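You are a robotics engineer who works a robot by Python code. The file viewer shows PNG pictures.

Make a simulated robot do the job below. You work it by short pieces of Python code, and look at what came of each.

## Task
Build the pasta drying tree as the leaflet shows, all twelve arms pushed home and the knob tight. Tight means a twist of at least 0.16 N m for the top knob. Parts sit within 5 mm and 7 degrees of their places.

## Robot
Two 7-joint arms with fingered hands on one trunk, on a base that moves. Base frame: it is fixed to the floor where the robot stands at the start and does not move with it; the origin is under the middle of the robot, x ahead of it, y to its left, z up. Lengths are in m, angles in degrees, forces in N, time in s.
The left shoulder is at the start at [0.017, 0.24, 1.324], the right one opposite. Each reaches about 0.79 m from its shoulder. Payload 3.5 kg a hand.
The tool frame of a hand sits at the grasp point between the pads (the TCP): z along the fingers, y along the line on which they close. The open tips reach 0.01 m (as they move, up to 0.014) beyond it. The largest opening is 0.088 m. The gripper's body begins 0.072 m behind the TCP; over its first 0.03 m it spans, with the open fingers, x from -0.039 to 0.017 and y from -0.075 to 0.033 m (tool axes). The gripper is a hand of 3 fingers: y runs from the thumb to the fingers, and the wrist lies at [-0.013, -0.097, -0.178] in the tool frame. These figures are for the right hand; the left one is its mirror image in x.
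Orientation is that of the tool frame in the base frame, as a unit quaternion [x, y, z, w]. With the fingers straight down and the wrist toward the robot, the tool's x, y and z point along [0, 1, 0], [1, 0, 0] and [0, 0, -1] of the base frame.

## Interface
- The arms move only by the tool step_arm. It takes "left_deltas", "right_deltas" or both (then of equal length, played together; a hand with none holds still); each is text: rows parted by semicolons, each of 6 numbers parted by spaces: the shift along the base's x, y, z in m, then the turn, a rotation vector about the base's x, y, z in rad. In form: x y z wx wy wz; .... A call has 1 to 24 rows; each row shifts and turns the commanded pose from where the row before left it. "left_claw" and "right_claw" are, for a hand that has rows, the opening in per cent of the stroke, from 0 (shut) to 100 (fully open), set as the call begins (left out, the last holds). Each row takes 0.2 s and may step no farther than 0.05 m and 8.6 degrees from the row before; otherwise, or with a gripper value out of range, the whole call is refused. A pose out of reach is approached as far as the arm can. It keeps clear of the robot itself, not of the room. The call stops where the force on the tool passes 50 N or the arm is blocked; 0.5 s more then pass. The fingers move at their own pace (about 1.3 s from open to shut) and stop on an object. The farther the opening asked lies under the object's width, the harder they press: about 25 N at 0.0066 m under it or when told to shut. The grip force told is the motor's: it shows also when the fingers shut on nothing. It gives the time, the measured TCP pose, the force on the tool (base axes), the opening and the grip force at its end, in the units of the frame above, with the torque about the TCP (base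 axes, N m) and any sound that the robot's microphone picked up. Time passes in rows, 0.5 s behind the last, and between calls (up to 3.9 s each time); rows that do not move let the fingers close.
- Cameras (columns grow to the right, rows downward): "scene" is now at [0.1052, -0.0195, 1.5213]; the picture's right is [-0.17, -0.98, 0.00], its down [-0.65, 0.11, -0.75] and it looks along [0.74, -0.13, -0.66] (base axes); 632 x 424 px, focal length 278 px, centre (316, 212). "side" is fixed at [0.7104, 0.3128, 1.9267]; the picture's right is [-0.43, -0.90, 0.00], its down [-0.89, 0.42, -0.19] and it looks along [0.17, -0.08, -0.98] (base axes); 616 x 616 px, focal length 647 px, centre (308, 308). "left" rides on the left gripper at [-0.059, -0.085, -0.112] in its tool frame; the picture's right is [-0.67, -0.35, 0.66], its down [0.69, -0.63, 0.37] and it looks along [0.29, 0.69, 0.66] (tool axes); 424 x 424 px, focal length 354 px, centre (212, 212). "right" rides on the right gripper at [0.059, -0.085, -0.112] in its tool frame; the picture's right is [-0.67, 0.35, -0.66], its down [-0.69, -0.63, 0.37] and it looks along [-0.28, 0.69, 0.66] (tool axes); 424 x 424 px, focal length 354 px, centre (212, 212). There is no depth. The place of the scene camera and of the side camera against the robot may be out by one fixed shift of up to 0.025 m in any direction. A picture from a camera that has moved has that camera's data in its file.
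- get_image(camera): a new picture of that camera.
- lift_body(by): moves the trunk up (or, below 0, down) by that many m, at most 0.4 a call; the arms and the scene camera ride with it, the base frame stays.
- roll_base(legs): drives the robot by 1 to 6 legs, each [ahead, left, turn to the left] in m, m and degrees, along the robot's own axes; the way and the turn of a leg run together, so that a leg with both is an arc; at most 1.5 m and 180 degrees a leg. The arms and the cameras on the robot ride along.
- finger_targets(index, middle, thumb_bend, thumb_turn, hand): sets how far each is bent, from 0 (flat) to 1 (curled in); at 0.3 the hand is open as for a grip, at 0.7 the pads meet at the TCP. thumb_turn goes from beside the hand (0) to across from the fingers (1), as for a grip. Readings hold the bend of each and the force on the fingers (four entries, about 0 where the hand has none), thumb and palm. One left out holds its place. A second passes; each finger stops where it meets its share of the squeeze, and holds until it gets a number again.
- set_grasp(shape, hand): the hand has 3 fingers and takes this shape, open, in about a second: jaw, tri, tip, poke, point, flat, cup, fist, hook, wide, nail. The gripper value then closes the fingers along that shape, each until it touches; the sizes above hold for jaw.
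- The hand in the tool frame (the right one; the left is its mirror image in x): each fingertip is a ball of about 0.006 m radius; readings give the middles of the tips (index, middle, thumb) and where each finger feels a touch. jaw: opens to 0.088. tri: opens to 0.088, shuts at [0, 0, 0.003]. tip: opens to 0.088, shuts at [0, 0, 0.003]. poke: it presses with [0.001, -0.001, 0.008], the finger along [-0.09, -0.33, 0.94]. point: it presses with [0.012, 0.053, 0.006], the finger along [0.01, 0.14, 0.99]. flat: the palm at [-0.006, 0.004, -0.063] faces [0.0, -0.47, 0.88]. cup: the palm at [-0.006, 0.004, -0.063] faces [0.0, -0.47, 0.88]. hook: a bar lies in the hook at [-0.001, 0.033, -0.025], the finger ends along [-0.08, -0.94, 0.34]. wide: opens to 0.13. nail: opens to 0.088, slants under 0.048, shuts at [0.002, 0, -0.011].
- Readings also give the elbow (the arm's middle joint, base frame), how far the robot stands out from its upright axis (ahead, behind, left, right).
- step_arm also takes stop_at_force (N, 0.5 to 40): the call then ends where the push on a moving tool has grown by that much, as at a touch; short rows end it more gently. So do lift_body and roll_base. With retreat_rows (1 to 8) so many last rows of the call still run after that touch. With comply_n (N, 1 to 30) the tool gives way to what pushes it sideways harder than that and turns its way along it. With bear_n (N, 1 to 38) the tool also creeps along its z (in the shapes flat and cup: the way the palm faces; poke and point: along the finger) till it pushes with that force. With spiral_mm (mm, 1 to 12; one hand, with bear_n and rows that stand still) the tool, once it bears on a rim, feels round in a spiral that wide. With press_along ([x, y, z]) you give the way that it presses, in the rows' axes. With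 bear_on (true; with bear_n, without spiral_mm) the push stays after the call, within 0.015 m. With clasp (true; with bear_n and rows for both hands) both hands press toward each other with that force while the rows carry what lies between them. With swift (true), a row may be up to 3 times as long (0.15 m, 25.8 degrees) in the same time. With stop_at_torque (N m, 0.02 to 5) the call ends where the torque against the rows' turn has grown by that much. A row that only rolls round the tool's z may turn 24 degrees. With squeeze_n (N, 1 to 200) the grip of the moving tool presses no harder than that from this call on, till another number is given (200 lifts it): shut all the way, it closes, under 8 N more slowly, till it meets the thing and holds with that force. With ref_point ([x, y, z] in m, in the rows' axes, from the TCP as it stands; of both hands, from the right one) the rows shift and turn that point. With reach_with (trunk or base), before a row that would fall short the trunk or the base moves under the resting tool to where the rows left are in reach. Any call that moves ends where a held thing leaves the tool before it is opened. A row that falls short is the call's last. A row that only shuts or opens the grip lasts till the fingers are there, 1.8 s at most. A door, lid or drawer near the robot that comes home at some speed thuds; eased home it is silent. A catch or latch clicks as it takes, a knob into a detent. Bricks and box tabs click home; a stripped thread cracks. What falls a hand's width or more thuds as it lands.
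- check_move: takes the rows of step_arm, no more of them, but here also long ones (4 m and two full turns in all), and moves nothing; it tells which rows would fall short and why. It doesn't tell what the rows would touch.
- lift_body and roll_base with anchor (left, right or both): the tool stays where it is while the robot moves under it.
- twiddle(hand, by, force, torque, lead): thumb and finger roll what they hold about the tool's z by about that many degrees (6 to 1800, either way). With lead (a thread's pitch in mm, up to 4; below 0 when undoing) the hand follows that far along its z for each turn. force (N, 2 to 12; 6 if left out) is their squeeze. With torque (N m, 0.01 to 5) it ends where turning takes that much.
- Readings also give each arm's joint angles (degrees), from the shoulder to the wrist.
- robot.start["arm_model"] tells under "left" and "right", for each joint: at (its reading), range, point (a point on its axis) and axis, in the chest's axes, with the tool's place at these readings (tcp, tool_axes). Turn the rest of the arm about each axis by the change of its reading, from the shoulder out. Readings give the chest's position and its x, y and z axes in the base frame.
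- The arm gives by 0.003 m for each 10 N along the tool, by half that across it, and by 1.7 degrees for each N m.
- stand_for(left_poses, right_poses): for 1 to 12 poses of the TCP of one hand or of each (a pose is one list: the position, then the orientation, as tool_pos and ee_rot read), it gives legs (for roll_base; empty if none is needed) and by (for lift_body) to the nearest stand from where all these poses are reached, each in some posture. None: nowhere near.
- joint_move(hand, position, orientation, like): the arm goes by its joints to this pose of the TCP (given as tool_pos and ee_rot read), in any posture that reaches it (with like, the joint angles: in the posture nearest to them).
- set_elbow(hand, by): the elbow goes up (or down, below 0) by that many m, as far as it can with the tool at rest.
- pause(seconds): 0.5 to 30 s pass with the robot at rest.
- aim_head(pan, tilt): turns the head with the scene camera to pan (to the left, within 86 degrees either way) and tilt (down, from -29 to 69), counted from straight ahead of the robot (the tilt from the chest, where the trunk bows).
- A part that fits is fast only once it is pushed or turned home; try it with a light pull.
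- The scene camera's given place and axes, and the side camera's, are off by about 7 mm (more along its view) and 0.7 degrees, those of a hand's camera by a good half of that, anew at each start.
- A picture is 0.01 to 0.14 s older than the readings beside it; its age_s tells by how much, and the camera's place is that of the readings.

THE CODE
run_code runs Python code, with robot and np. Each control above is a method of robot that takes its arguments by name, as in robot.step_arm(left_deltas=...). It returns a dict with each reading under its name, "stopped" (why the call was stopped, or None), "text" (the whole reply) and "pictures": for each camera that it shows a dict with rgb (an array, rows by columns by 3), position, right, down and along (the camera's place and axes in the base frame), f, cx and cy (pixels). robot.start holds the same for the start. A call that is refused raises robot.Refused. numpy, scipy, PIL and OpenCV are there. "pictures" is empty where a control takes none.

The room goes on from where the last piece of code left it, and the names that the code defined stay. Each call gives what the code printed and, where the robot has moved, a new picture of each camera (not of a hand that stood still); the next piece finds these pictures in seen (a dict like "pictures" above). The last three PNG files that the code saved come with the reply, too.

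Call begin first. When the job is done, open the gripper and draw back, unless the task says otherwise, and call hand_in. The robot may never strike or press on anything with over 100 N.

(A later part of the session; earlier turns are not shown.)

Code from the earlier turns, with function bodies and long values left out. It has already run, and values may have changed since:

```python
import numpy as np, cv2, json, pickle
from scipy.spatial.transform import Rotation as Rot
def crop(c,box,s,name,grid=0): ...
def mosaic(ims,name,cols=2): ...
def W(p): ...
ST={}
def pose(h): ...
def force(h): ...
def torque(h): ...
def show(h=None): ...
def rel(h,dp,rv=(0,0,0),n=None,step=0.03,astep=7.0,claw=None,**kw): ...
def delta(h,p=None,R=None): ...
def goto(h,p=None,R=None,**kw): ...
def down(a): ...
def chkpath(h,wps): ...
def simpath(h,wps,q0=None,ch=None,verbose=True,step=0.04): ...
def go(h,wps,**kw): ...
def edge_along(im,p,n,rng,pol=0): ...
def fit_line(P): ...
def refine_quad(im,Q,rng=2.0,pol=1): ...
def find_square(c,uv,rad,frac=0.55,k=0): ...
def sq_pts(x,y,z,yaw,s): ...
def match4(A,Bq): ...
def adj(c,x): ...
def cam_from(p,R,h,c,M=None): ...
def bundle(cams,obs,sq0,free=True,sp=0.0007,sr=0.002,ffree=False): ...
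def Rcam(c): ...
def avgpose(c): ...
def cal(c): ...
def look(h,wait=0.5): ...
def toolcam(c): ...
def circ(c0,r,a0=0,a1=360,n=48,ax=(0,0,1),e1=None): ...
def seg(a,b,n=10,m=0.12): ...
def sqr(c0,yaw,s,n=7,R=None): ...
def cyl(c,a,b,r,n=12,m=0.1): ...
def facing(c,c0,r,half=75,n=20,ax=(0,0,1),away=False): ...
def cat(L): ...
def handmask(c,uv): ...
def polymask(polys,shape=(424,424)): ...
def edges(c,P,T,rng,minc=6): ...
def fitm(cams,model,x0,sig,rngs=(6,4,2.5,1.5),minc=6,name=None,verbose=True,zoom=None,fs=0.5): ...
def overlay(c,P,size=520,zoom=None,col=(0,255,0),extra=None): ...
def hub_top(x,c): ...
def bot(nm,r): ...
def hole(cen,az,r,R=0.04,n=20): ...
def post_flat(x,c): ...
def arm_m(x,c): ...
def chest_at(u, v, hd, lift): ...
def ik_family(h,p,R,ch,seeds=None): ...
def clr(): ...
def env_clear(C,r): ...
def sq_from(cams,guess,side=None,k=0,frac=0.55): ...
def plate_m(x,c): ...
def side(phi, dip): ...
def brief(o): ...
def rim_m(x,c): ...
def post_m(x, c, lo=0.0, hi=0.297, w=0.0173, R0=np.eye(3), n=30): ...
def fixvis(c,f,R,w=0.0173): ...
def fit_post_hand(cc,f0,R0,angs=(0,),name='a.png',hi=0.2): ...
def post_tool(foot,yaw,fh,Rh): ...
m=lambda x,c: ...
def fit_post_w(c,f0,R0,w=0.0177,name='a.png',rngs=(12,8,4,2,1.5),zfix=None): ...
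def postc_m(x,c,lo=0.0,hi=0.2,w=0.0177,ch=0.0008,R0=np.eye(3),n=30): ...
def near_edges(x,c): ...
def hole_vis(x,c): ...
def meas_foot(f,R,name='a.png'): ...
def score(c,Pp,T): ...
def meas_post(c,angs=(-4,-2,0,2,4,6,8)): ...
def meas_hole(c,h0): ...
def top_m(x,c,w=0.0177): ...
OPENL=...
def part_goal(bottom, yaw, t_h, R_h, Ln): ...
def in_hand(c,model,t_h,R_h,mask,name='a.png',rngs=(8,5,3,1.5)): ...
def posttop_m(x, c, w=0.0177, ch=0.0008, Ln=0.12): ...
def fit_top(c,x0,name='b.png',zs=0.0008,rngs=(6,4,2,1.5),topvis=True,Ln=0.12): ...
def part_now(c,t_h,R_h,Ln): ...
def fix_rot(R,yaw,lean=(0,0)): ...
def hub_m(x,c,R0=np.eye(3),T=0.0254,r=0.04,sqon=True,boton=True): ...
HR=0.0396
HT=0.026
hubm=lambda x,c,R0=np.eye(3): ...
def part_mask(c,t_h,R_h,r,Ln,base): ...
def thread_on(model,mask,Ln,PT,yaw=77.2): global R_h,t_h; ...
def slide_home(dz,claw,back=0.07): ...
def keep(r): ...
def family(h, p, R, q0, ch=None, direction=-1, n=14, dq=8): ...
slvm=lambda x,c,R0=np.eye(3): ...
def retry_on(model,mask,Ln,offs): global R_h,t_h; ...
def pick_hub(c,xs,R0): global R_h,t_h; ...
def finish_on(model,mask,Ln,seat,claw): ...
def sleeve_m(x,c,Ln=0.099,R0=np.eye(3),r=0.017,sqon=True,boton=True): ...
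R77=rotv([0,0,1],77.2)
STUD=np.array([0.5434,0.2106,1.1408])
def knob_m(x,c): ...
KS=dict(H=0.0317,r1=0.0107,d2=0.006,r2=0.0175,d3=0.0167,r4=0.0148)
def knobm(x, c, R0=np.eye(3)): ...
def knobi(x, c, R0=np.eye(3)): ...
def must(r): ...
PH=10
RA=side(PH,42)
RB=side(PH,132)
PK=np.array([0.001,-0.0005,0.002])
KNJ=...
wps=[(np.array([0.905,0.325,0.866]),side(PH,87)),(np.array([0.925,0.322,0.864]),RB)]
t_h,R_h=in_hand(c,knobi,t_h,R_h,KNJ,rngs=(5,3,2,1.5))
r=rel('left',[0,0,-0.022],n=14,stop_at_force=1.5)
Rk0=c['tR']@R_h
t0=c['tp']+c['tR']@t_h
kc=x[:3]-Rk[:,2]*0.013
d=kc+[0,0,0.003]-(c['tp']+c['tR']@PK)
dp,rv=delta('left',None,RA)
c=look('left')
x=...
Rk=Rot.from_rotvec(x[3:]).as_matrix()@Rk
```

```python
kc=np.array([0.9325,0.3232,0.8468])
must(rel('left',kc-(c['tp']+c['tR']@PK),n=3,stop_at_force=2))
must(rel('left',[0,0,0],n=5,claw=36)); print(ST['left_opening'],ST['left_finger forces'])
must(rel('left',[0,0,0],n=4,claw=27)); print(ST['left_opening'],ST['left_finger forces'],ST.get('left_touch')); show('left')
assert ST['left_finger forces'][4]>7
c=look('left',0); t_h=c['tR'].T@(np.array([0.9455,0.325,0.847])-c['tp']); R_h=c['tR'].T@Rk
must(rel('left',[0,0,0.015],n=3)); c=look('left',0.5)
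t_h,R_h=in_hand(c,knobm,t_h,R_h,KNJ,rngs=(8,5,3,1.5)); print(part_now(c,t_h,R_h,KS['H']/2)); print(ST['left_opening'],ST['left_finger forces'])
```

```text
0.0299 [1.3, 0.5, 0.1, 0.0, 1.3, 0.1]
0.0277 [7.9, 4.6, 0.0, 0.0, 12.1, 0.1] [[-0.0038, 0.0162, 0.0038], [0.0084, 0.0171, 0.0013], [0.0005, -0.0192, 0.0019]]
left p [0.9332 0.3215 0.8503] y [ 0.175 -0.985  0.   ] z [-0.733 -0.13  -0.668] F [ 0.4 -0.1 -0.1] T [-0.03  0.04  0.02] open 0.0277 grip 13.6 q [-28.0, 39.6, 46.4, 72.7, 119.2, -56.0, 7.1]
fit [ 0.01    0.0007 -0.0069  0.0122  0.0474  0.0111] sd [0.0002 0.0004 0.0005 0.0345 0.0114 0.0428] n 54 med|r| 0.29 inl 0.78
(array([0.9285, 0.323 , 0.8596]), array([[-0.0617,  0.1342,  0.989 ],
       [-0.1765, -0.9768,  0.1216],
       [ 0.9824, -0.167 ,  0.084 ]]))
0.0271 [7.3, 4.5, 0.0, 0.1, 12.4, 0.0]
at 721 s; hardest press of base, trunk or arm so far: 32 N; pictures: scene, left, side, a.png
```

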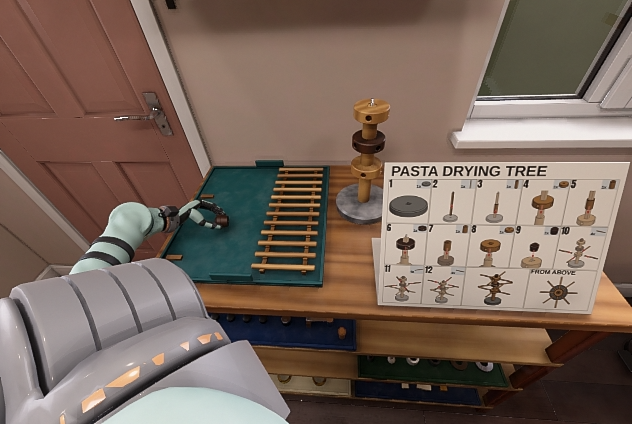

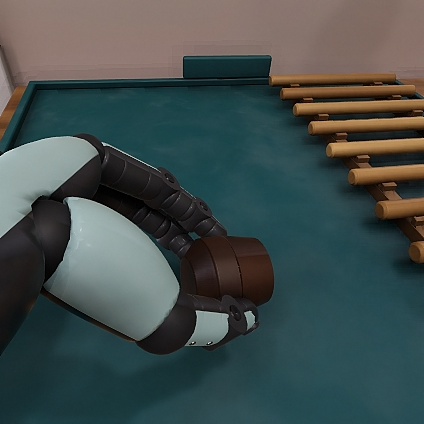

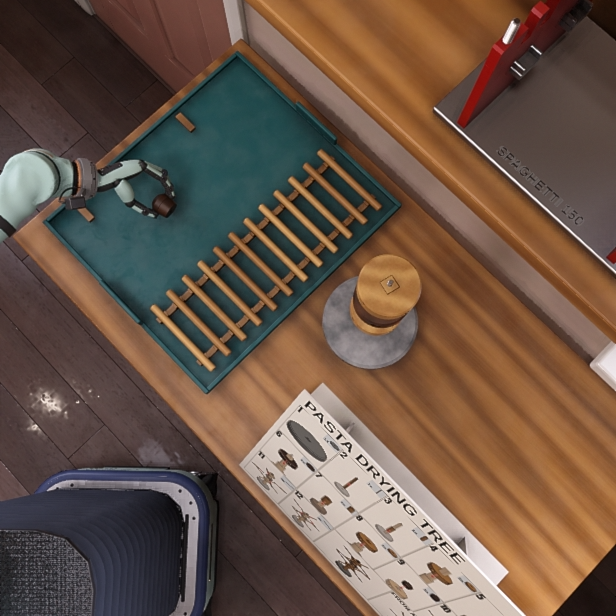

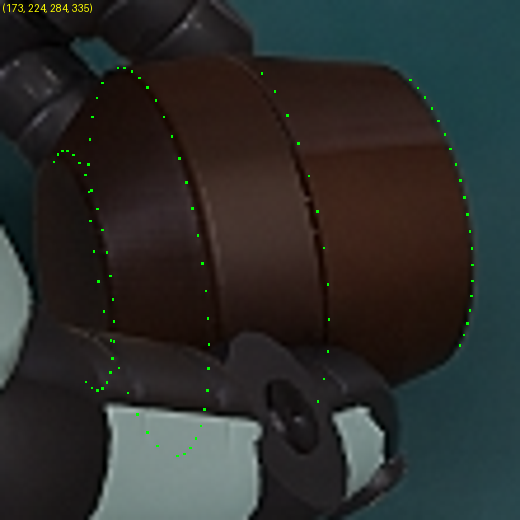

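```python
RB2=side(PH,128)
wps=[(np.array([0.932,0.322,0.867]),side(PH,87)),(np.array([0.932,0.322,0.864]),RB2)]
must(go('left',wps,astep=6)); show('left')
c=look('left',0); t_h,R_h=in_hand(c,knobm,t_h,R_h,KNJ,rngs=(5,3,2,1.5)); kb,Rk=part_now(c,t_h,R_h,KS['H']); print(kb,Rk[:,2])
assert Rk[2,2]>0.98
r=rel('left',[0,0,-(kb[2]-0.829)-0.005],n=12,stop_at_force=1.5); show('left')
assert r['stopped'] and 'force' in r['stopped']
must(rel('left',[0,0,0],n=3,claw=33)); must(rel('left',[0,0,0],n=3,claw=39)); must(rel('left',[0,0,0],n=3,claw=62)); print(ST['left_finger forces'])
must(rel('left',[0,0,0.035],n=4,stop_at_force=2))
R=down(-90)
must(go('left',[(np.array([0.933,0.322,0.885]),R)])); show('left')
c=look('left'); c['mask']=OPENL
xk=fitm([c],knobm,np.r_[kb[:2],0.829+KS['H'],0,0,0],[.004,.004,.0005,.003,.003,.001],rngs=(8,5,3,1.5),minc=4,name='b.png')
```

```text
left p [0.9321 0.3198 0.8638] y [ 0.172 -0.985 -0.003] z [ 0.609  0.109 -0.786] F [ 0.1 -1.3 -0.7] T [-0.   -0.01  0.02] open 0.0269 grip 12.2 q [-23.0, 66.0, 9.9, 100.1, 46.5, -100.8, 80.9]
fit [ 0.0087 -0.0014 -0.0088 -0.0522  0.0557 -0.0196] sd [0.0003 0.0005 0.0007 0.046  0.0097 0.0627] n 50 med|r| 0.19 inl 0.76
[0.9368 0.3221 0.8448] [-0.0751 -0.0163  0.997 ]
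STOPPED: stopped in row 11 (left hand): the force on the tool changed by as much as was asked; the commanded pose now l
left p [0.9319 0.3186 0.8481] y [ 0.172 -0.985  0.001] z [ 0.609  0.106 -0.786] F [-0.3 -0.2 -0.1] T [-0.01 -0.01  0.03] open 0.0269 grip 12.4 q [-21.7, 64.7, 7.5, 98.3, 43.7, -98.8, 81.0]
[0.0, 0.0, 0.0, 0.1, 0.0, 0.1]
left p [0.9341 0.321  0.8842] y [-0.005 -1.    -0.007] z [-0.003  0.007 -1.   ] F [ 1.7 -0.   0.1] T [ 0.03 -0.03  0.  ] open 0.055 grip 0.1 q [-42.1, 58.8, 36.2, 97.8, 69.4, -56.7, 44.9]
fit [ 0.9379  0.3211  0.8607  0.0008  0.0108 -0.    ] sd [0.0001 0.0002 0.0004 0.0026 0.0051 0.001 ] n 81 med|r| 0.24 inl 0.90
at 734 s; hardest press of base, trunk or arm so far: 32 N; pictures: scene, left, side, a.png, b.png
```

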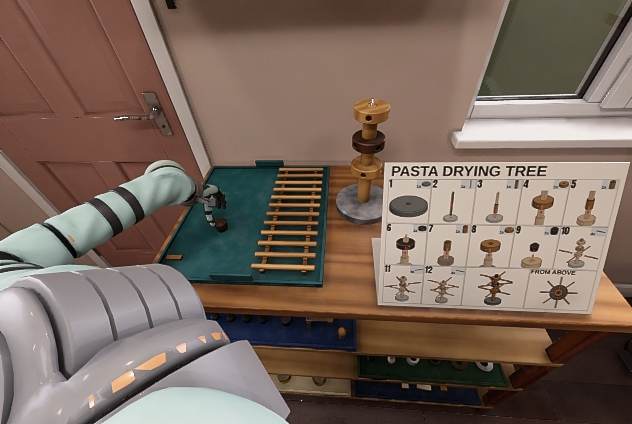

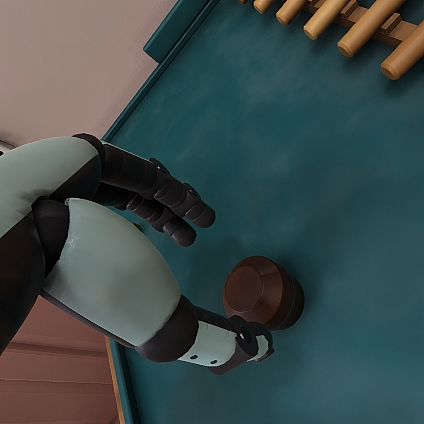

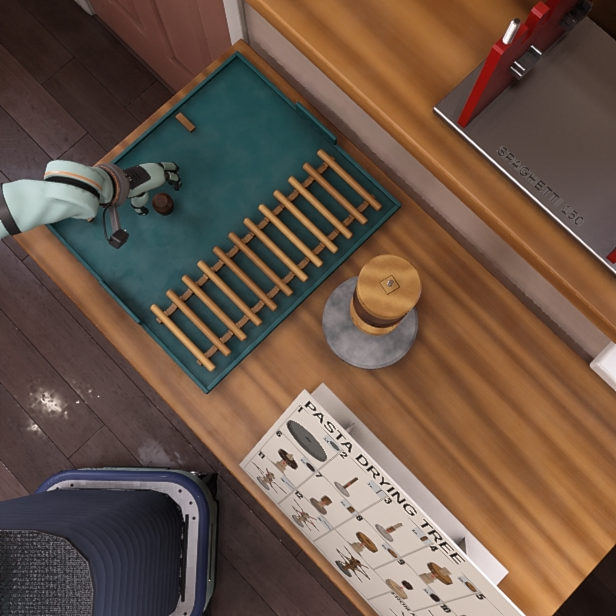

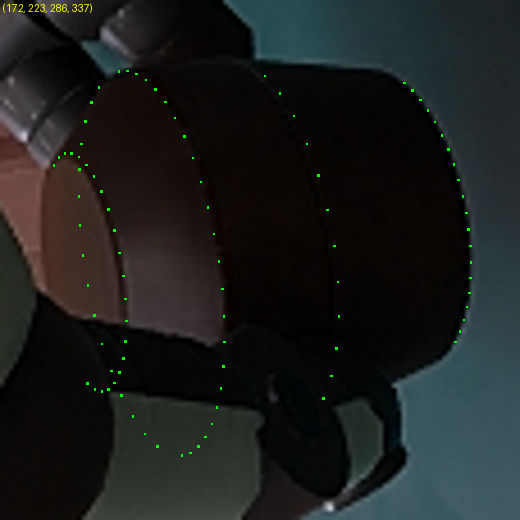

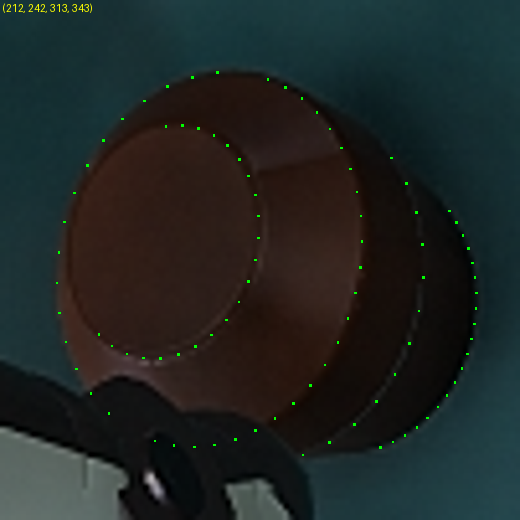

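```python
PK2=np.array([0.0013,-0.0005,0.0035])
d=np.r_[xk[:2],0.849]-(c['tp']+c['tR']@PK2)
must(rel('left',d+[0,0,0.016],n=4)); must(rel('left',[0,0,-0.016],n=6,stop_at_force=2)); show('left')
must(rel('left',[0,0,0],n=5,claw=36)); print(ST['left_opening'],ST['left_finger forces'])
must(rel('left',[0,0,0],n=4,claw=28)); print(ST['left_opening'],ST['left_finger forces'],ST.get('left_touch'))
c=look('left',0); t_h=c['tR'].T@(xk[:3]-c['tp']); R_h=c['tR'].T.copy()
must(rel('left',[0,0,0.008],n=3))
for i in range(3):
    c=look('left',2.0); t_h,R_h=in_hand(c,knobm,t_h,R_h,KNJ,rngs=(5,3,2,1.5)); kb,Rk=part_now(c,t_h,R_h,KS['H']); print(kb,Rk[:,2],ST['left_opening'],ST['left_finger forces'],ST.get('left_touch'))
```

```text
left p [0.9365 0.3209 0.8536] y [-0.003 -1.    -0.005] z [-0.003  0.005 -1.   ] F [ 0.2 -0.6  0.4] T [-0.    0.02  0.  ] open 0.055 grip 0.0 q [-38.7, 56.6, 32.0, 94.4, 65.8, -53.4, 42.5]
0.0304 [1.4, 0.3, 0.0, 0.0, 1.2, 0.0]
0.0276 [6.2, 3.5, 0.0, 0.0, 9.5, 0.0] [[-0.0032, 0.0158, 0.0039], [0.0095, 0.0168, 0.0029], [0.0017, -0.0186, 0.0021]]
fit [ 0.0022 -0.0003 -0.0083  0.0104 -0.0123  0.    ] sd [0.0002 0.0004 0.0006 0.0074 0.0062 0.05  ] n 56 med|r| 0.29 inl 0.88
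[0.9388 0.3216 0.8374] [ 0.0139 -0.0098  0.9999] 0.0286 [9.4, 4.2, 0.1, 0.0, 13.2, 0.1] [[-0.0038, 0.0165, 0.0031], [0.0082, 0.0176, 0.0025], [-0.0005, -0.0178, 0.0022]]
fit [ 0.0023  0.     -0.008   0.005   0.0025  0.0001] sd [0.0002 0.0004 0.0005 0.0071 0.006  0.05  ] n 55 med|r| 0.22 inl 0.80
[0.9389 0.3214 0.8371] [ 0.0114 -0.0147  0.9998] 0.0286 [9.4, 4.1, 0.0, 0.0, 13.2, 0.0] [[-0.0041, 0.0155, 0.0029], [0.0083, 0.0167, 0.0031], [-0.0002, -0.0181, 0.0019]]
fit [ 0.0022 -0.     -0.0081 -0.0002  0.0001 -0.    ] sd [0.0002 0.0004 0.0005 0.007  0.006  0.05  ] n 56 med|r| 0.25 inl 0.82
[0.9389 0.3215 0.8372] [ 0.0113 -0.0145  0.9998] 0.0286 [9.5, 4.0, 0.0, 0.0, 13.3, 0.0] [[-0.0046, 0.0158, 0.0027], [0.0088, 0.0177, 0.003], [-0.0007, -0.0178, 0.0016]]
at 747 s; hardest press of base, trunk or arm so far: 32 N; pictures: scene, left, side, a.png
```

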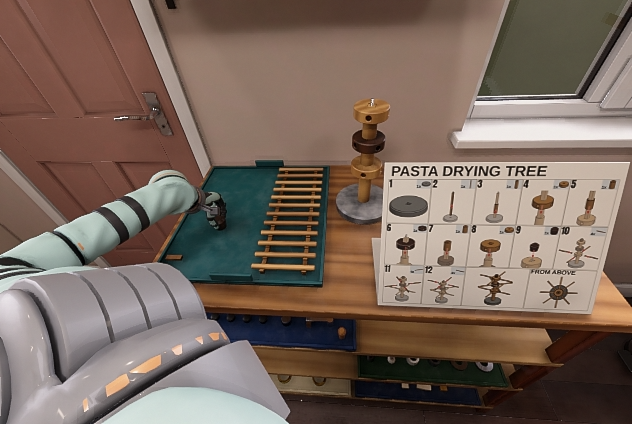

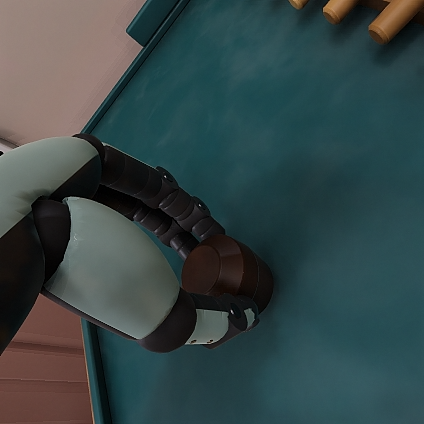

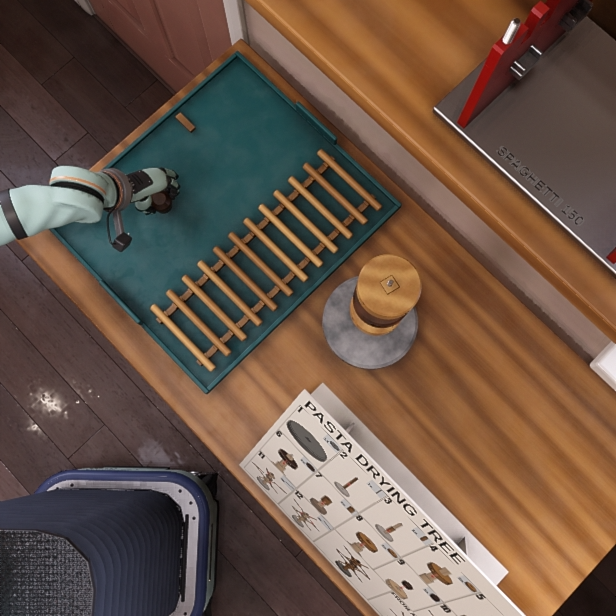

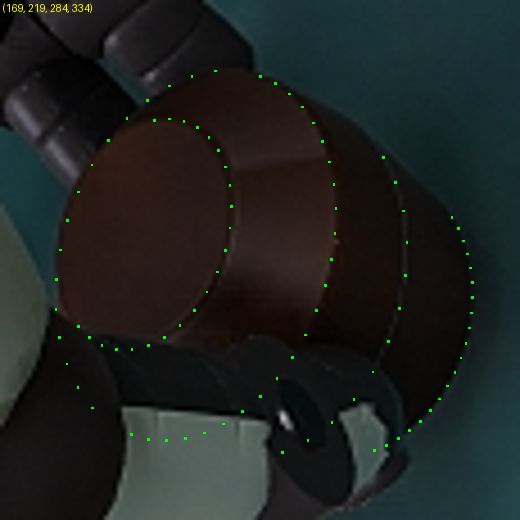

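```python
must(go('left',[(np.array([0.88,0.28,0.875]),R)],step=0.015))
c=look('left',0); t_h,R_h=in_hand(c,knobm,t_h,R_h,KNJ,rngs=(5,3,2,1.5),name=None); print(ST['left_opening'],ST['left_finger forces'])
assert abs(ST['left_opening']-0.0286)<0.002 and np.linalg.norm(t_h-[0.0022,0,-0.0081])<0.002
must(keep(robot.lift_body(by=0.13))); show('left')
pk=STUD+[0.025,0.0,0.045]
wps=[(np.array([0.68,0.24,1.19]),R),(pk,R)]
must(go('left',wps,step=0.018)); show('left')
c=look('left'); t_h,R_h=in_hand(c,knobm,t_h,R_h,KNJ,rngs=(5,3,2,1.5)); print(part_now(c,t_h,R_h,KS['H']))
c['mask']=part_mask(c,t_h,R_h,0.02,KS['H'],KNJ)
xh=fitm([c],lambda x,c: hub_m(x,c,R0=R77,r=HR,T=HT,sqon=True),np.r_[0.5434,0.2106,1.125,0,0,0],[.004,.004,.001,.02,.02,.03],rngs=(8,5,3,1.5),name='b.png')
```

```text
fit [ 0.0022  0.0001 -0.008   0.0007  0.002   0.    ] sd [0.0002 0.0004 0.0005 0.0075 0.0062 0.05  ] n 56 med|r| 0.23 inl 0.75
0.0286 [9.4, 4.2, 0.0, 0.0, 13.1, 0.0]
left p [0.8807 0.28   1.0045] y [-0.005 -1.     0.003] z [ 0.006 -0.003 -1.   ] F [0.  0.4 0.2] T [0.01 0.02 0.  ] open 0.0286 grip 14.1 q [-26.7, 65.4, 20.0, 90.7, 63.3, -60.8, 54.8]
left p [0.5673 0.21   1.1871] y [ 0.003 -1.    -0.002] z [ 0.     0.002 -1.   ] F [ 0.2 -0.3  0.1] T [ 0.01  0.01 -0.02] open 0.0285 grip 14.5 q [47.0, 63.6, -21.5, 77.7, 73.5, -106.8, 86.8]
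fit [ 0.0027  0.0008 -0.0076  0.0181  0.0083  0.0002] sd [0.0002 0.0004 0.0005 0.0074 0.0066 0.05  ] n 51 med|r| 0.27 inl 0.80
(array([0.571 , 0.2106, 1.1622]), array([[ 1.    , -0.0062, -0.0045],
       [ 0.0061,  0.9995, -0.03  ],
       [ 0.0047,  0.0299,  0.9995]]))
fit [ 0.5431  0.2103  1.1243  0.0143 -0.0122 -0.0004] sd [0.0001 0.0001 0.0002 0.0043 0.0066 0.0118] n 72 med|r| 0.14 inl 0.89
at 757 s; hardest press of base, trunk or arm so far: 32 N; pictures: scene, right, left, side, a.png, b.png
```

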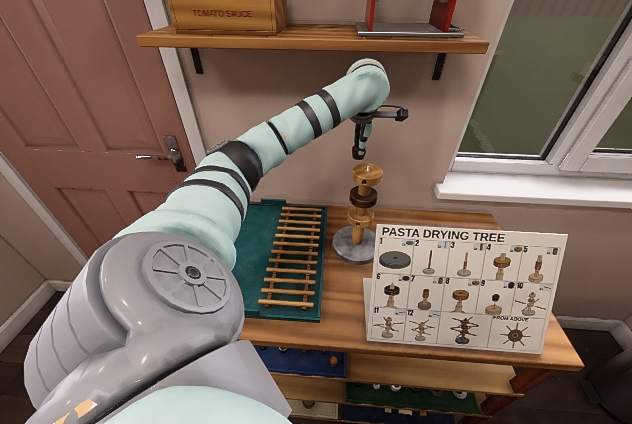

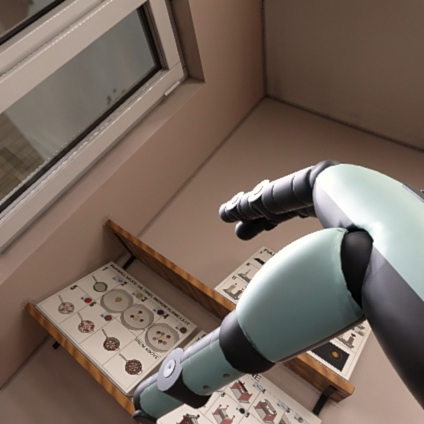

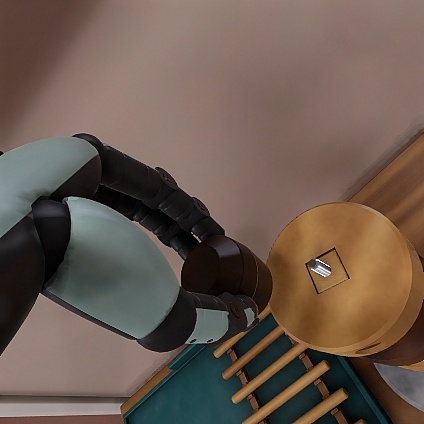

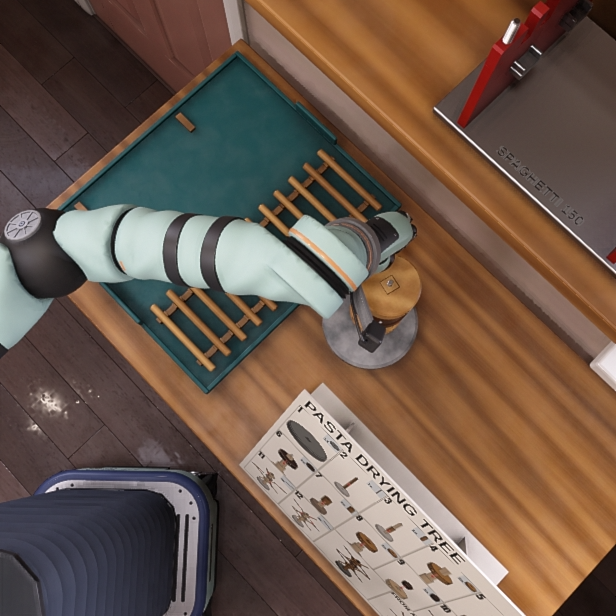

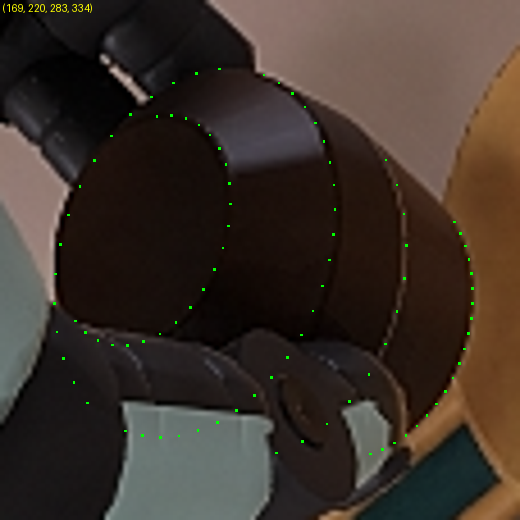

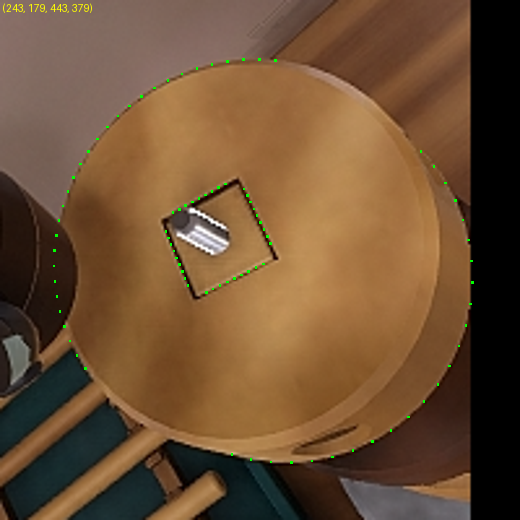

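```python
kb,Rk=part_now(c,t_h,R_h,KS['H'])
S=np.array([xh[0],xh[1],1.1405])
rv=np.cross(Rk[:,2],[0,0,1])*0.7
must(rel('left',S+[0,0,0.012]-kb,rv,n=6,ref_point=kb-c['tp']))
c=look('left'); t_h,R_h=in_hand(c,knobm,t_h,R_h,KNJ,rngs=(3,2,1.5),name=None); kb,Rk=part_now(c,t_h,R_h,KS['H']); print(kb,Rk[:,2])
c['mask']=part_mask(c,t_h,R_h,0.02,KS['H'],KNJ)
xh2=fitm([c],lambda x,c: hub_m(x,c,R0=R77,r=HR,T=HT,sqon=False),xh*[1,1,1,0,0,0],[.004,.004,.001,.01,.01,.001],rngs=(5,3,1.5),name='b.png')
```

```text
fit [ 0.0033  0.001  -0.0079  0.0088 -0.0168 -0.0005] sd [0.0003 0.0005 0.0006 0.0076 0.0069 0.05  ] n 51 med|r| 0.29 inl 0.80
[0.5421 0.2105 1.1536] [ 0.0156 -0.0163  0.9997]
fit [0.5422 0.21   1.1248 0.0054 0.0025 0.    ] sd [0.0002 0.0002 0.0003 0.0111 0.0094 0.001 ] n 34 med|r| 0.09 inl 0.94
at 759 s; hardest press of base, trunk or arm so far: 32 N; pictures: scene, left, side, b.png
```

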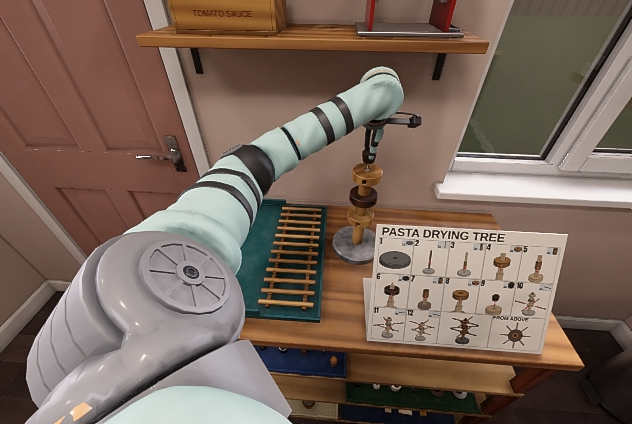

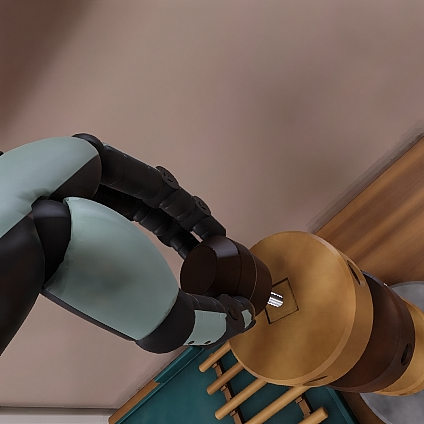

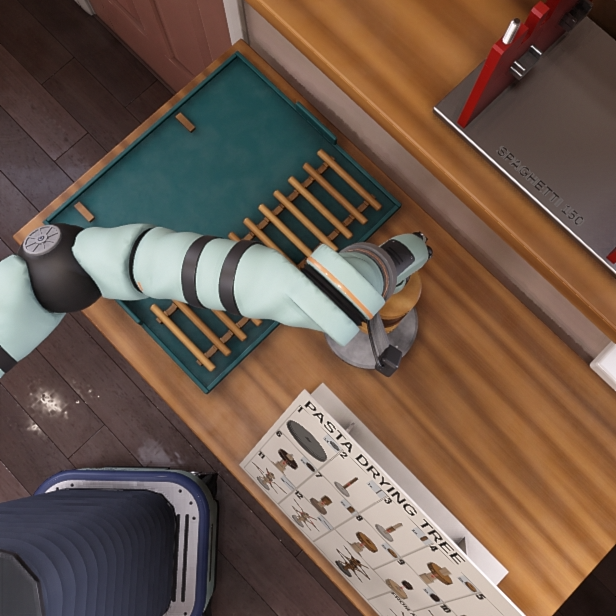

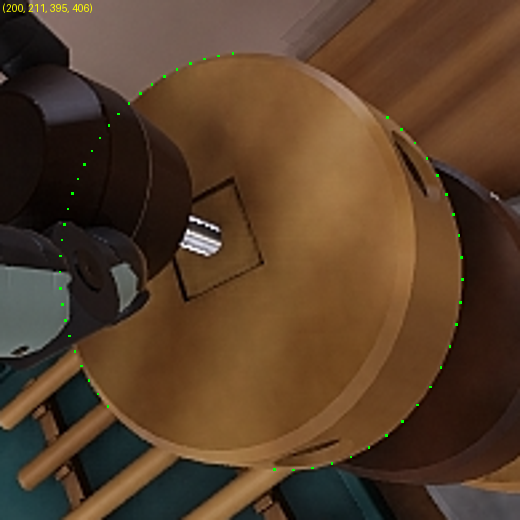

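```python
must(rel('left',[0.0002,-0.0004,-0.009],n=3,stop_at_force=2))
r=rel('left',[0,0,-0.014],n=12,stop_at_force=1.5); show('left')
c=look('left'); t_h,R_h=in_hand(c,knobm,t_h,R_h,KNJ,rngs=(3,2,1.5)); kb,Rk=part_now(c,t_h,R_h,KS['H']); print(kb,Rk[:,2],ST['left_mean force'],ST['left_finger forces'])
crop(c,(170,200,330,360),4,'b.png')
```

```text
STOPPED: stopped in row 12 (left hand): the force on the tool changed by as much as was asked; the commanded pose now l
left p [0.5387 0.2105 1.1541] y [ 0.001 -1.     0.022] z [-0.004 -0.022 -1.   ] F [0.  0.4 0.3] T [-0.   -0.01 -0.02] open 0.0285 grip 13.2 q [47.0, 59.1, -24.3, 75.7, 66.8, -102.1, 87.5]
fit [ 0.0025  0.0001 -0.0083 -0.0076  0.0147  0.0004] sd [0.0002 0.0004 0.0006 0.0076 0.0092 0.05  ] n 49 med|r| 0.24 inl 0.78
[0.5421 0.2121 1.131 ] [ 0.0013 -0.0083  1.    ] [0.04, -0.28, 0.52] [8.2, 4.4, 0.0, 0.0, 11.8, 0.0]
at 764 s; hardest press of base, trunk or arm so far: 32 N; pictures: scene, left, side, a.png, b.png
```

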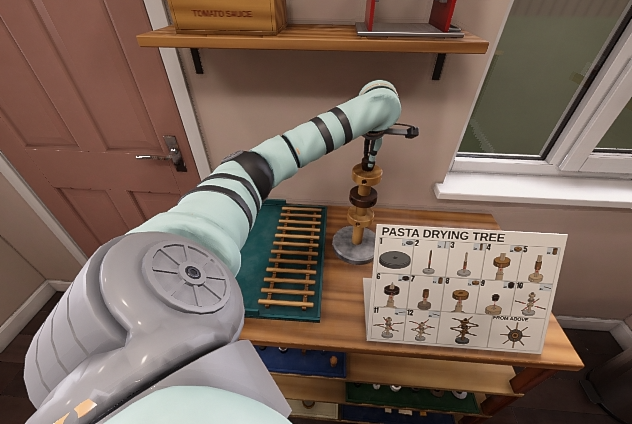

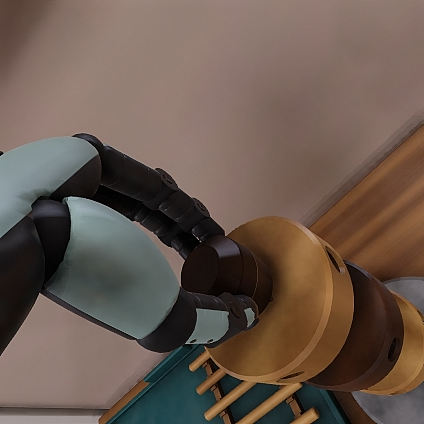

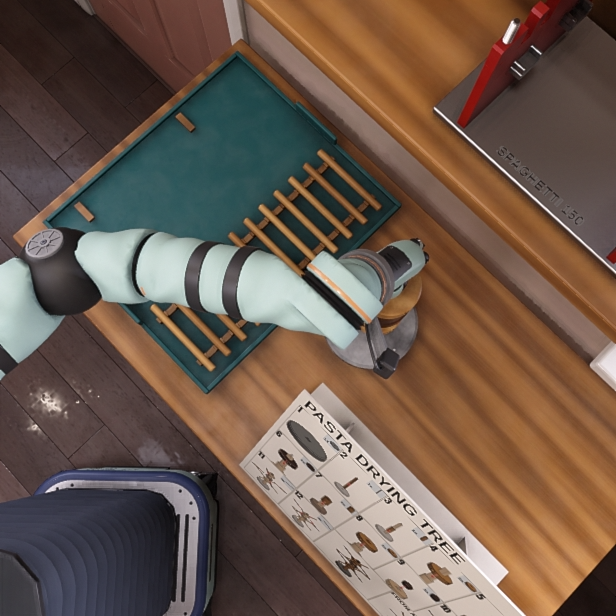

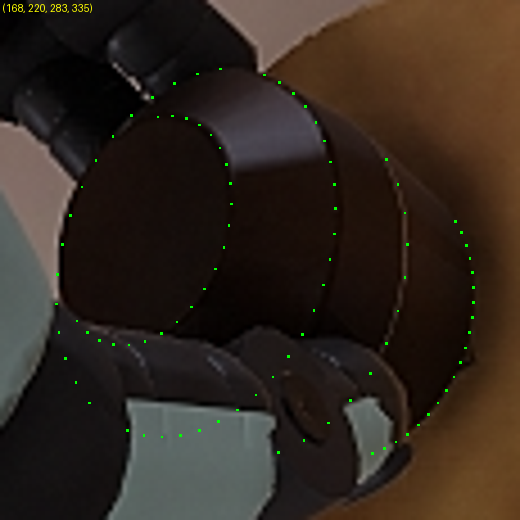

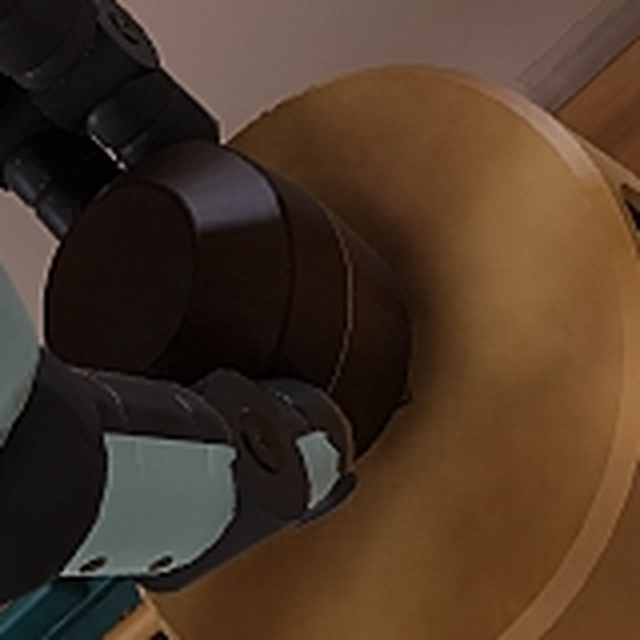

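```python
p0=pose('left')[0]
simpath('left',[(p0,down(y)) for y in (-110,-130,-150,-130,-90,-60,-45)])
print(chkpath('left',[(p0,down(y)) for y in (-110,-130,-150,-130,-90,-60,-45)]))
KA=np.array([0.0025,0.0003,0.0035])  # knob axis in the tool frame
r=rel('left',[0,0,0],n=6,bear_n=3); show('left'); print(r['text'][:300])
r=rel('left',[0,0,0],np.radians([0,0,-45]),n=9,bear_n=3,stop_at_torque=0.15,ref_point=pose('left')[1]@KA); show('left'); print(r['text'][:300])
c=look('left',0); t_h,R_h=in_hand(c,knobm,t_h,R_h,KNJ,rngs=(3,2,1.5)); kb,Rk=part_now(c,t_h,R_h,KS['H']); print(kb,Rk[:,2],ST['left_finger forces'])
```

```text
[0.539 0.211 1.154] [ 44.  61. -20.  74.  72. -90.  60.] err 0.000 0.0 {'counter': 0.322, 'wall': 0.181, 'shelf': 0.069, 'leaf': 0.134, 'tray': 0.304, 'post': 0.008} elbow [0.79 0.48 1.26]
   [0.539 0.211 1.154] [ 43.  61. -15.  70.  82. -84.  32.] err 0.000 0.0 {'counter': 0.322, 'wall': 0.188, 'shelf': 0.052, 'leaf': 0.144, 'tray': 0.301, 'post': 0.008} elbow [0.8  0.48 1.26]
   [0.539 0.211 1.154] [ 45.  58. -10.  60.  94. -87.   4.] err 0.000 0.0 {'counter': 0.322, 'wall': 0.199, 'shelf': 0.03, 'leaf': 0.156, 'tray': 0.299, 'post': 0.008} elbow [0.78 0.48 1.26]
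   [0.539 0.211 1.154] [ 42.  59. -13.  70.  81. -86.  31.] err 0.000 0.0 {'counter': 0.322, 'wall': 0.188, 'shelf': 0.052, 'leaf': 0.144, 'tray': 0.301, 'post': 0.008} elbow [0.79 0.48 1.25]
   [0.539 0.211 1.154] [  46.   55.  -18.   74.   64. -105.   84.] err 0.000 0.0 {'counter': 0.322, 'wall': 0.179, 'shelf': 0.064, 'leaf': 0.13, 'tray': 0.303, 'post': 0.008} elbow [0.76 0.48 1.25]
   [0.539 0.211 1.154] [  54.   46.  -18.   63.   60. -127.  117.] err 0.000 0.0 {'counter': 0.322, 'wall': 0.18, 'shelf': 0.073, 'leaf': 0.13, 'tray': 0.298, 'post': 0.008} elbow [0.71 0.49 1.25]
   [0.539 0.211 1.154] [  59.   41.  -16.   53.   58. -135.  132.] err 0.000 0.0 {'counter': 0.322, 'wall': 0.19, 'shelf': 0.062, 'leaf': 0.14, 'tray': 0.296, 'post': 0.008} elbow [0.67 0.49 1.26]
every row is in reach
left fingertips at the last pose, as now bent (base frame): [[0.852, 0.136, 1.151], [0.86, 0.147, 1.151], [0.818, 0.158, 1.153]]
left p [0.5401 0.2117 1.1543] y [ 0.003 -1.     0.022] z [-0.004 -0.022 -1.   ] F [-0.3  0.9  2.7] T [0.   0.   0.01] open 0.0282 grip 13.1 q [46.9, 59.1, -24.3, 75.8, 66.8, -102.1, 87.6]
clock: 765.6
left_tool_pos: [0.8374, 0.1499, 1.1543]
left_ee_rot: [0.987, 0.163, 0.0, 0.011]
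left_wrist_force: [-0.6, 0.7, 2.7]
left_mean force: [0.0, -0.18, 2.05]
left_wrist_torque: [0.0, 0.0, 0.01]
left_opening: 0.0282
left_grasp_force: 13.1
left_shape: jaw
left_bend: [0.58, 0.57, 0.56, 1.0]
left_
left p [0.5405 0.2129 1.1545] y [-0.701 -0.713  0.02 ] z [-0.018 -0.01  -1.   ] F [-0.5 -0.3  2.9] T [0.02 0.   0.06] open 0.0277 grip 12.1 q [41.7, 62.6, -16.1, 70.2, 86.2, -80.7, 25.5]
clock: 767.9
left_tool_pos: [0.8374, 0.1512, 1.1545]
left_ee_rot: [0.974, -0.224, -0.005, 0.009]
left_wrist_force: [-0.4, -0.4, 2.9]
left_wrist_torque: [0.02, 0.01, 0.06]
left_opening: 0.0277
left_grasp_force: 12.1
left_shape: jaw
left_bend: [0.57, 0.57, 0.56, 1.0]
left_finger forces: [8.5, 4.4, 0.0
fit [ 0.0026  0.0006 -0.0082  0.0037  0.0076  0.0002] sd [0.0003 0.0005 0.0006 0.0083 0.0065 0.05  ] n 52 med|r| 0.25 inl 0.73
[0.5427 0.2116 1.1311] [-0.0117 -0.0074  0.9999] [8.5, 4.4, 0.0, 0.1, 12.7, 0.1]
at 768 s; hardest press of base, trunk or arm so far: 32 N; pictures: scene, left, side, a.png
```

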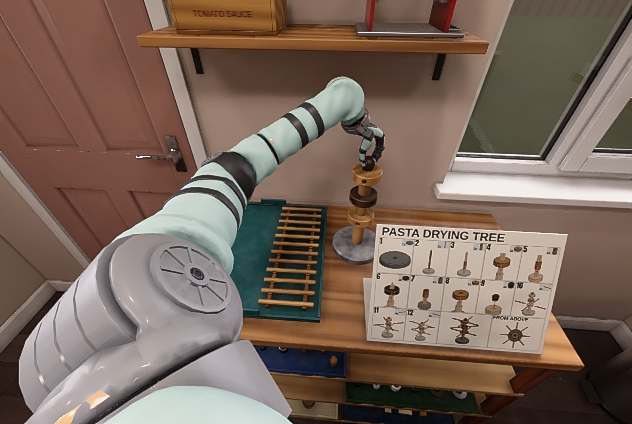

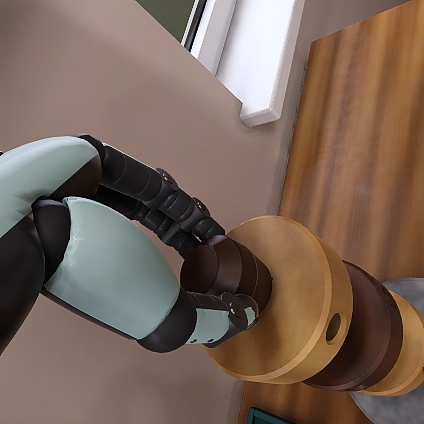

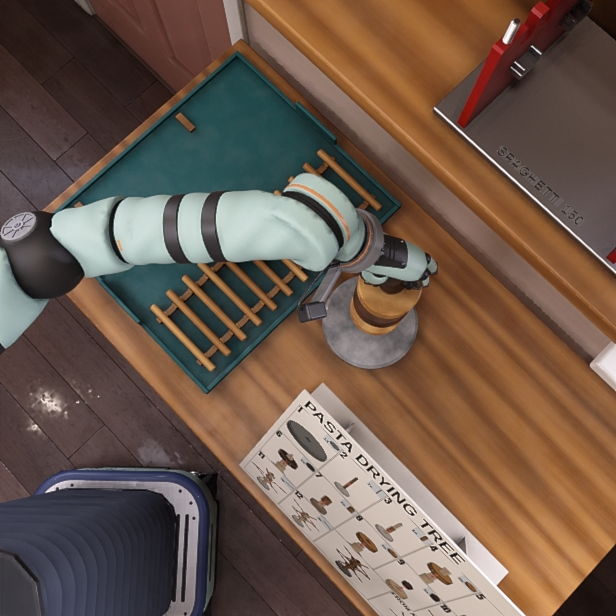

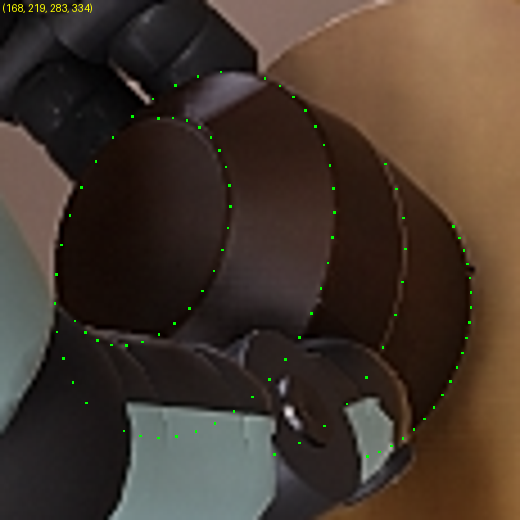

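```python
KX=np.array([0.5425,0.2108,1.131+KS['H']])  # knob top centre
HALFL=polymask([[(0,145),(85,128),(175,172),(222,208),(218,235),(195,252),(175,245),(182,295),(240,312),(278,322),(278,362),(215,378),(140,368),(45,300),(0,365)]])
def regrip_look(yaw=-50):
    global KX
    must(rel('left',[0,0,0],n=3,claw=56))
    Rr=down(yaw); p=KX-[0,0,0.0115]-Rr@KA
    must(goto('left',p,Rr,astep=8))
    c=look('left',0); c['mask']=HALFL
    x=fitm([c],knobm,np.r_[KX,0,0,0],[.002,.002,.002,.003,.003,.001],rngs=(5,3,1.5),minc=4,verbose=False)
    c2=dict(c); c2['mask']=part_mask(c,c['tR'].T@(x[:3]-c['tp']),c['tR'].T,0.02,KS['H'],HALFL)
    y=fitm([c2],lambda x,c: hub_m(x,c,R0=R77,r=HR,T=HT,sqon=False),np.r_[KX[:2],1.1248,0,0,0],[.003,.003,.001,.003,.003,.001],rngs=(5,3,1.5),verbose=False)
    return c,x,y
def stroke(tq=0.12,ang=85,claw=28,n=12):
    global KX
    c,x,y=regrip_look(); KX=np.r_[(x[:2]+y[:2])/2,KX[2]*0.5+x[2]*0.5]
    d=KX-[0,0,0.0115]-(c['tp']+c['tR']@KA)
    must(rel('left',d,n=1)); must(rel('left',[0,0,0],n=3,claw=claw))
    assert ST['left_finger forces'][4]>5, ST['left_finger forces']
    R0_=pose('left')[1]
    r=rel('left',[0,0,0],np.radians([0,0,-ang]),n=n,bear_n=2,stop_at_torque=tq,ref_point=pose('left')[1]@KA)
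    a=np.degrees(Rot.from_matrix(pose('left')[1]@R0_.T).as_rotvec()[2])
    print('knob',x[:3],'hub',y[:3],'gap %.4f'%(x[2]-KS['H']-y[2]),'turned %.0f'%a,'T',torque('left').round(2),'F',force('left').round(1),'z %.4f'%pose('left')[0][2],ST['left_finger forces'][4])
    return r,c
for i in range(5):
    r,c=stroke()
    if r['stopped']: break
mosaic([overlay(c,knobm(np.r_[KX,0,0,0],c)[0],zoom=220)],'a.png',1)
```

```text
knob [0.5428 0.2109 1.1644] hub [0.5446 0.2106 1.1256] gap 0.0072 turned -85 T [ 0.01 -0.03  0.05] F [-0.3  0.1  2. ] z 1.1541 9.9
knob [0.5424 0.2104 1.1626] hub [0.5434 0.2104 1.1248] gap 0.0061 turned -85 T [-0.01  0.    0.03] F [-0.5  0.5  1.8] z 1.1562 12.7
knob [0.542  0.2105 1.1627] hub [0.5435 0.2103 1.1245] gap 0.0065 turned -85 T [-0.02  0.03  0.04] F [-0.7 -0.1  1.9] z 1.1537 14.9
knob [0.5428 0.2105 1.1618] hub [0.5435 0.2106 1.1249] gap 0.0052 turned -85 T [-0.   -0.01  0.02] F [ 0.3 -0.2  2.5] z 1.1530 13.6
knob [0.5423 0.2105 1.1629] hub [0.5433 0.2105 1.1268] gap 0.0044 turned -85 T [0.01 0.01 0.04] F [-0.3  0.2  2.5] z 1.1531 12.9
at 816 s; hardest press of base, trunk or arm so far: 32 N; pictures: scene, side, a.png
```

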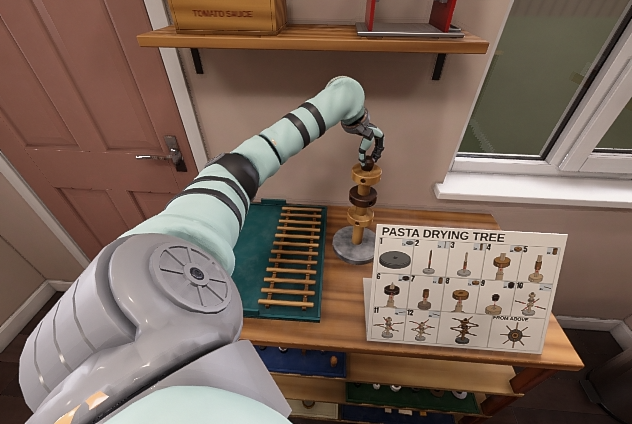

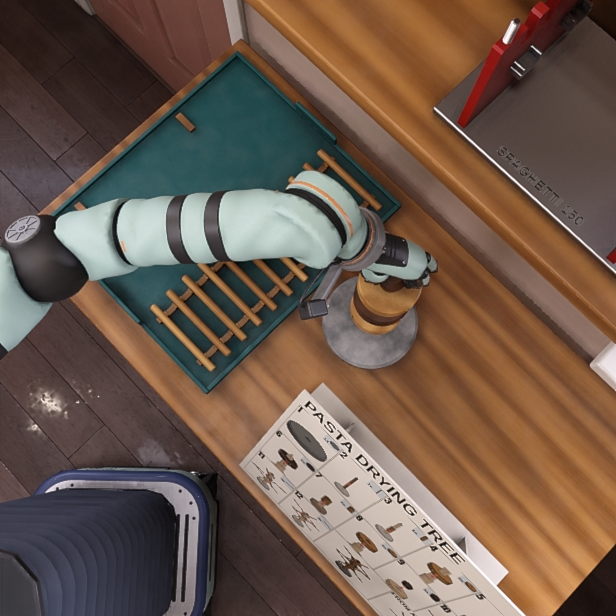

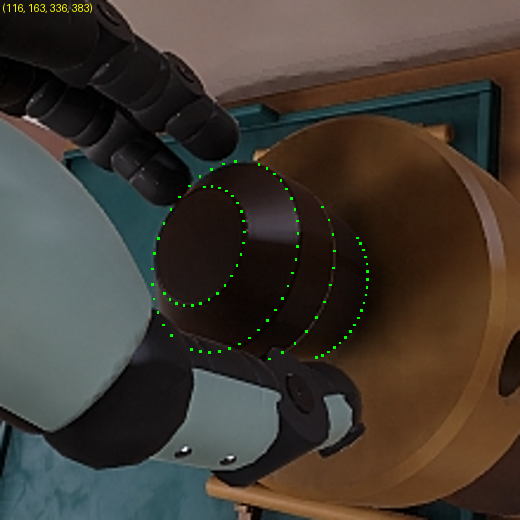

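```python
for i in range(9):
    r,c=stroke()
    if r['stopped']: break
mosaic([overlay(c,knobm(np.r_[KX,0,0,0],c)[0],zoom=220)],'a.png',1)
```

```text
knob [0.5422 0.2097 1.1622] hub [0.5438 0.2096 1.1249] gap 0.0056 turned -85 T [-0.05  0.02 -0.01] F [-0.4  0.7  0.9] z 1.1537 12.6
knob [0.5417 0.21   1.1623] hub [0.5423 0.21   1.1276] gap 0.0030 turned -85 T [-0.01 -0.01  0.05] F [ 0.1 -0.4  2.4] z 1.1532 13.2
knob [0.544  0.2106 1.1622] hub [0.5454 0.2106 1.1253] gap 0.0052 turned -85 T [0.   0.   0.04] F [-0.1  0.3  2.5] z 1.1516 10.5
knob [0.5429 0.21   1.1612] hub [0.5432 0.21   1.1276] gap 0.0019 turned -85 T [-0.03  0.02  0.04] F [0.9 0.3 2.7] z 1.1534 13.9
knob [0.5434 0.2103 1.1599] hub [0.5441 0.2104 1.1248] gap 0.0034 turned -85 T [-0.02  0.04  0.04] F [-1.  -0.6  2. ] z 1.1517 14.3
knob [0.5444 0.2086 1.1596] hub [0.5453 0.2088 1.1248] gap 0.0031 turned -85 T [-0.05  0.01  0.02] F [0.4 0.2 2.2] z 1.1516 14.0
knob [0.5434 0.2095 1.1602] hub [0.5449 0.2093 1.1248] gap 0.0037 turned -85 T [-0.03  0.02  0.02] F [-0.1 -0.8  2.4] z 1.1521 14.3
knob [0.5438 0.2092 1.1602] hub [0.545  0.2093 1.1253] gap 0.0032 turned -85 T [-0.02  0.01  0.06] F [ 0.5 -0.3  2.6] z 1.1511 15.8
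knob [0.5429 0.2095 1.1598] hub [0.5444 0.2096 1.1247] gap 0.0035 turned -85 T [-0.03  0.02  0.03] F [-0.5  0.4  1.7] z 1.1519 12.0
at 901 s; hardest press of base, trunk or arm so far: 32 N; pictures: scene, side, a.png
```

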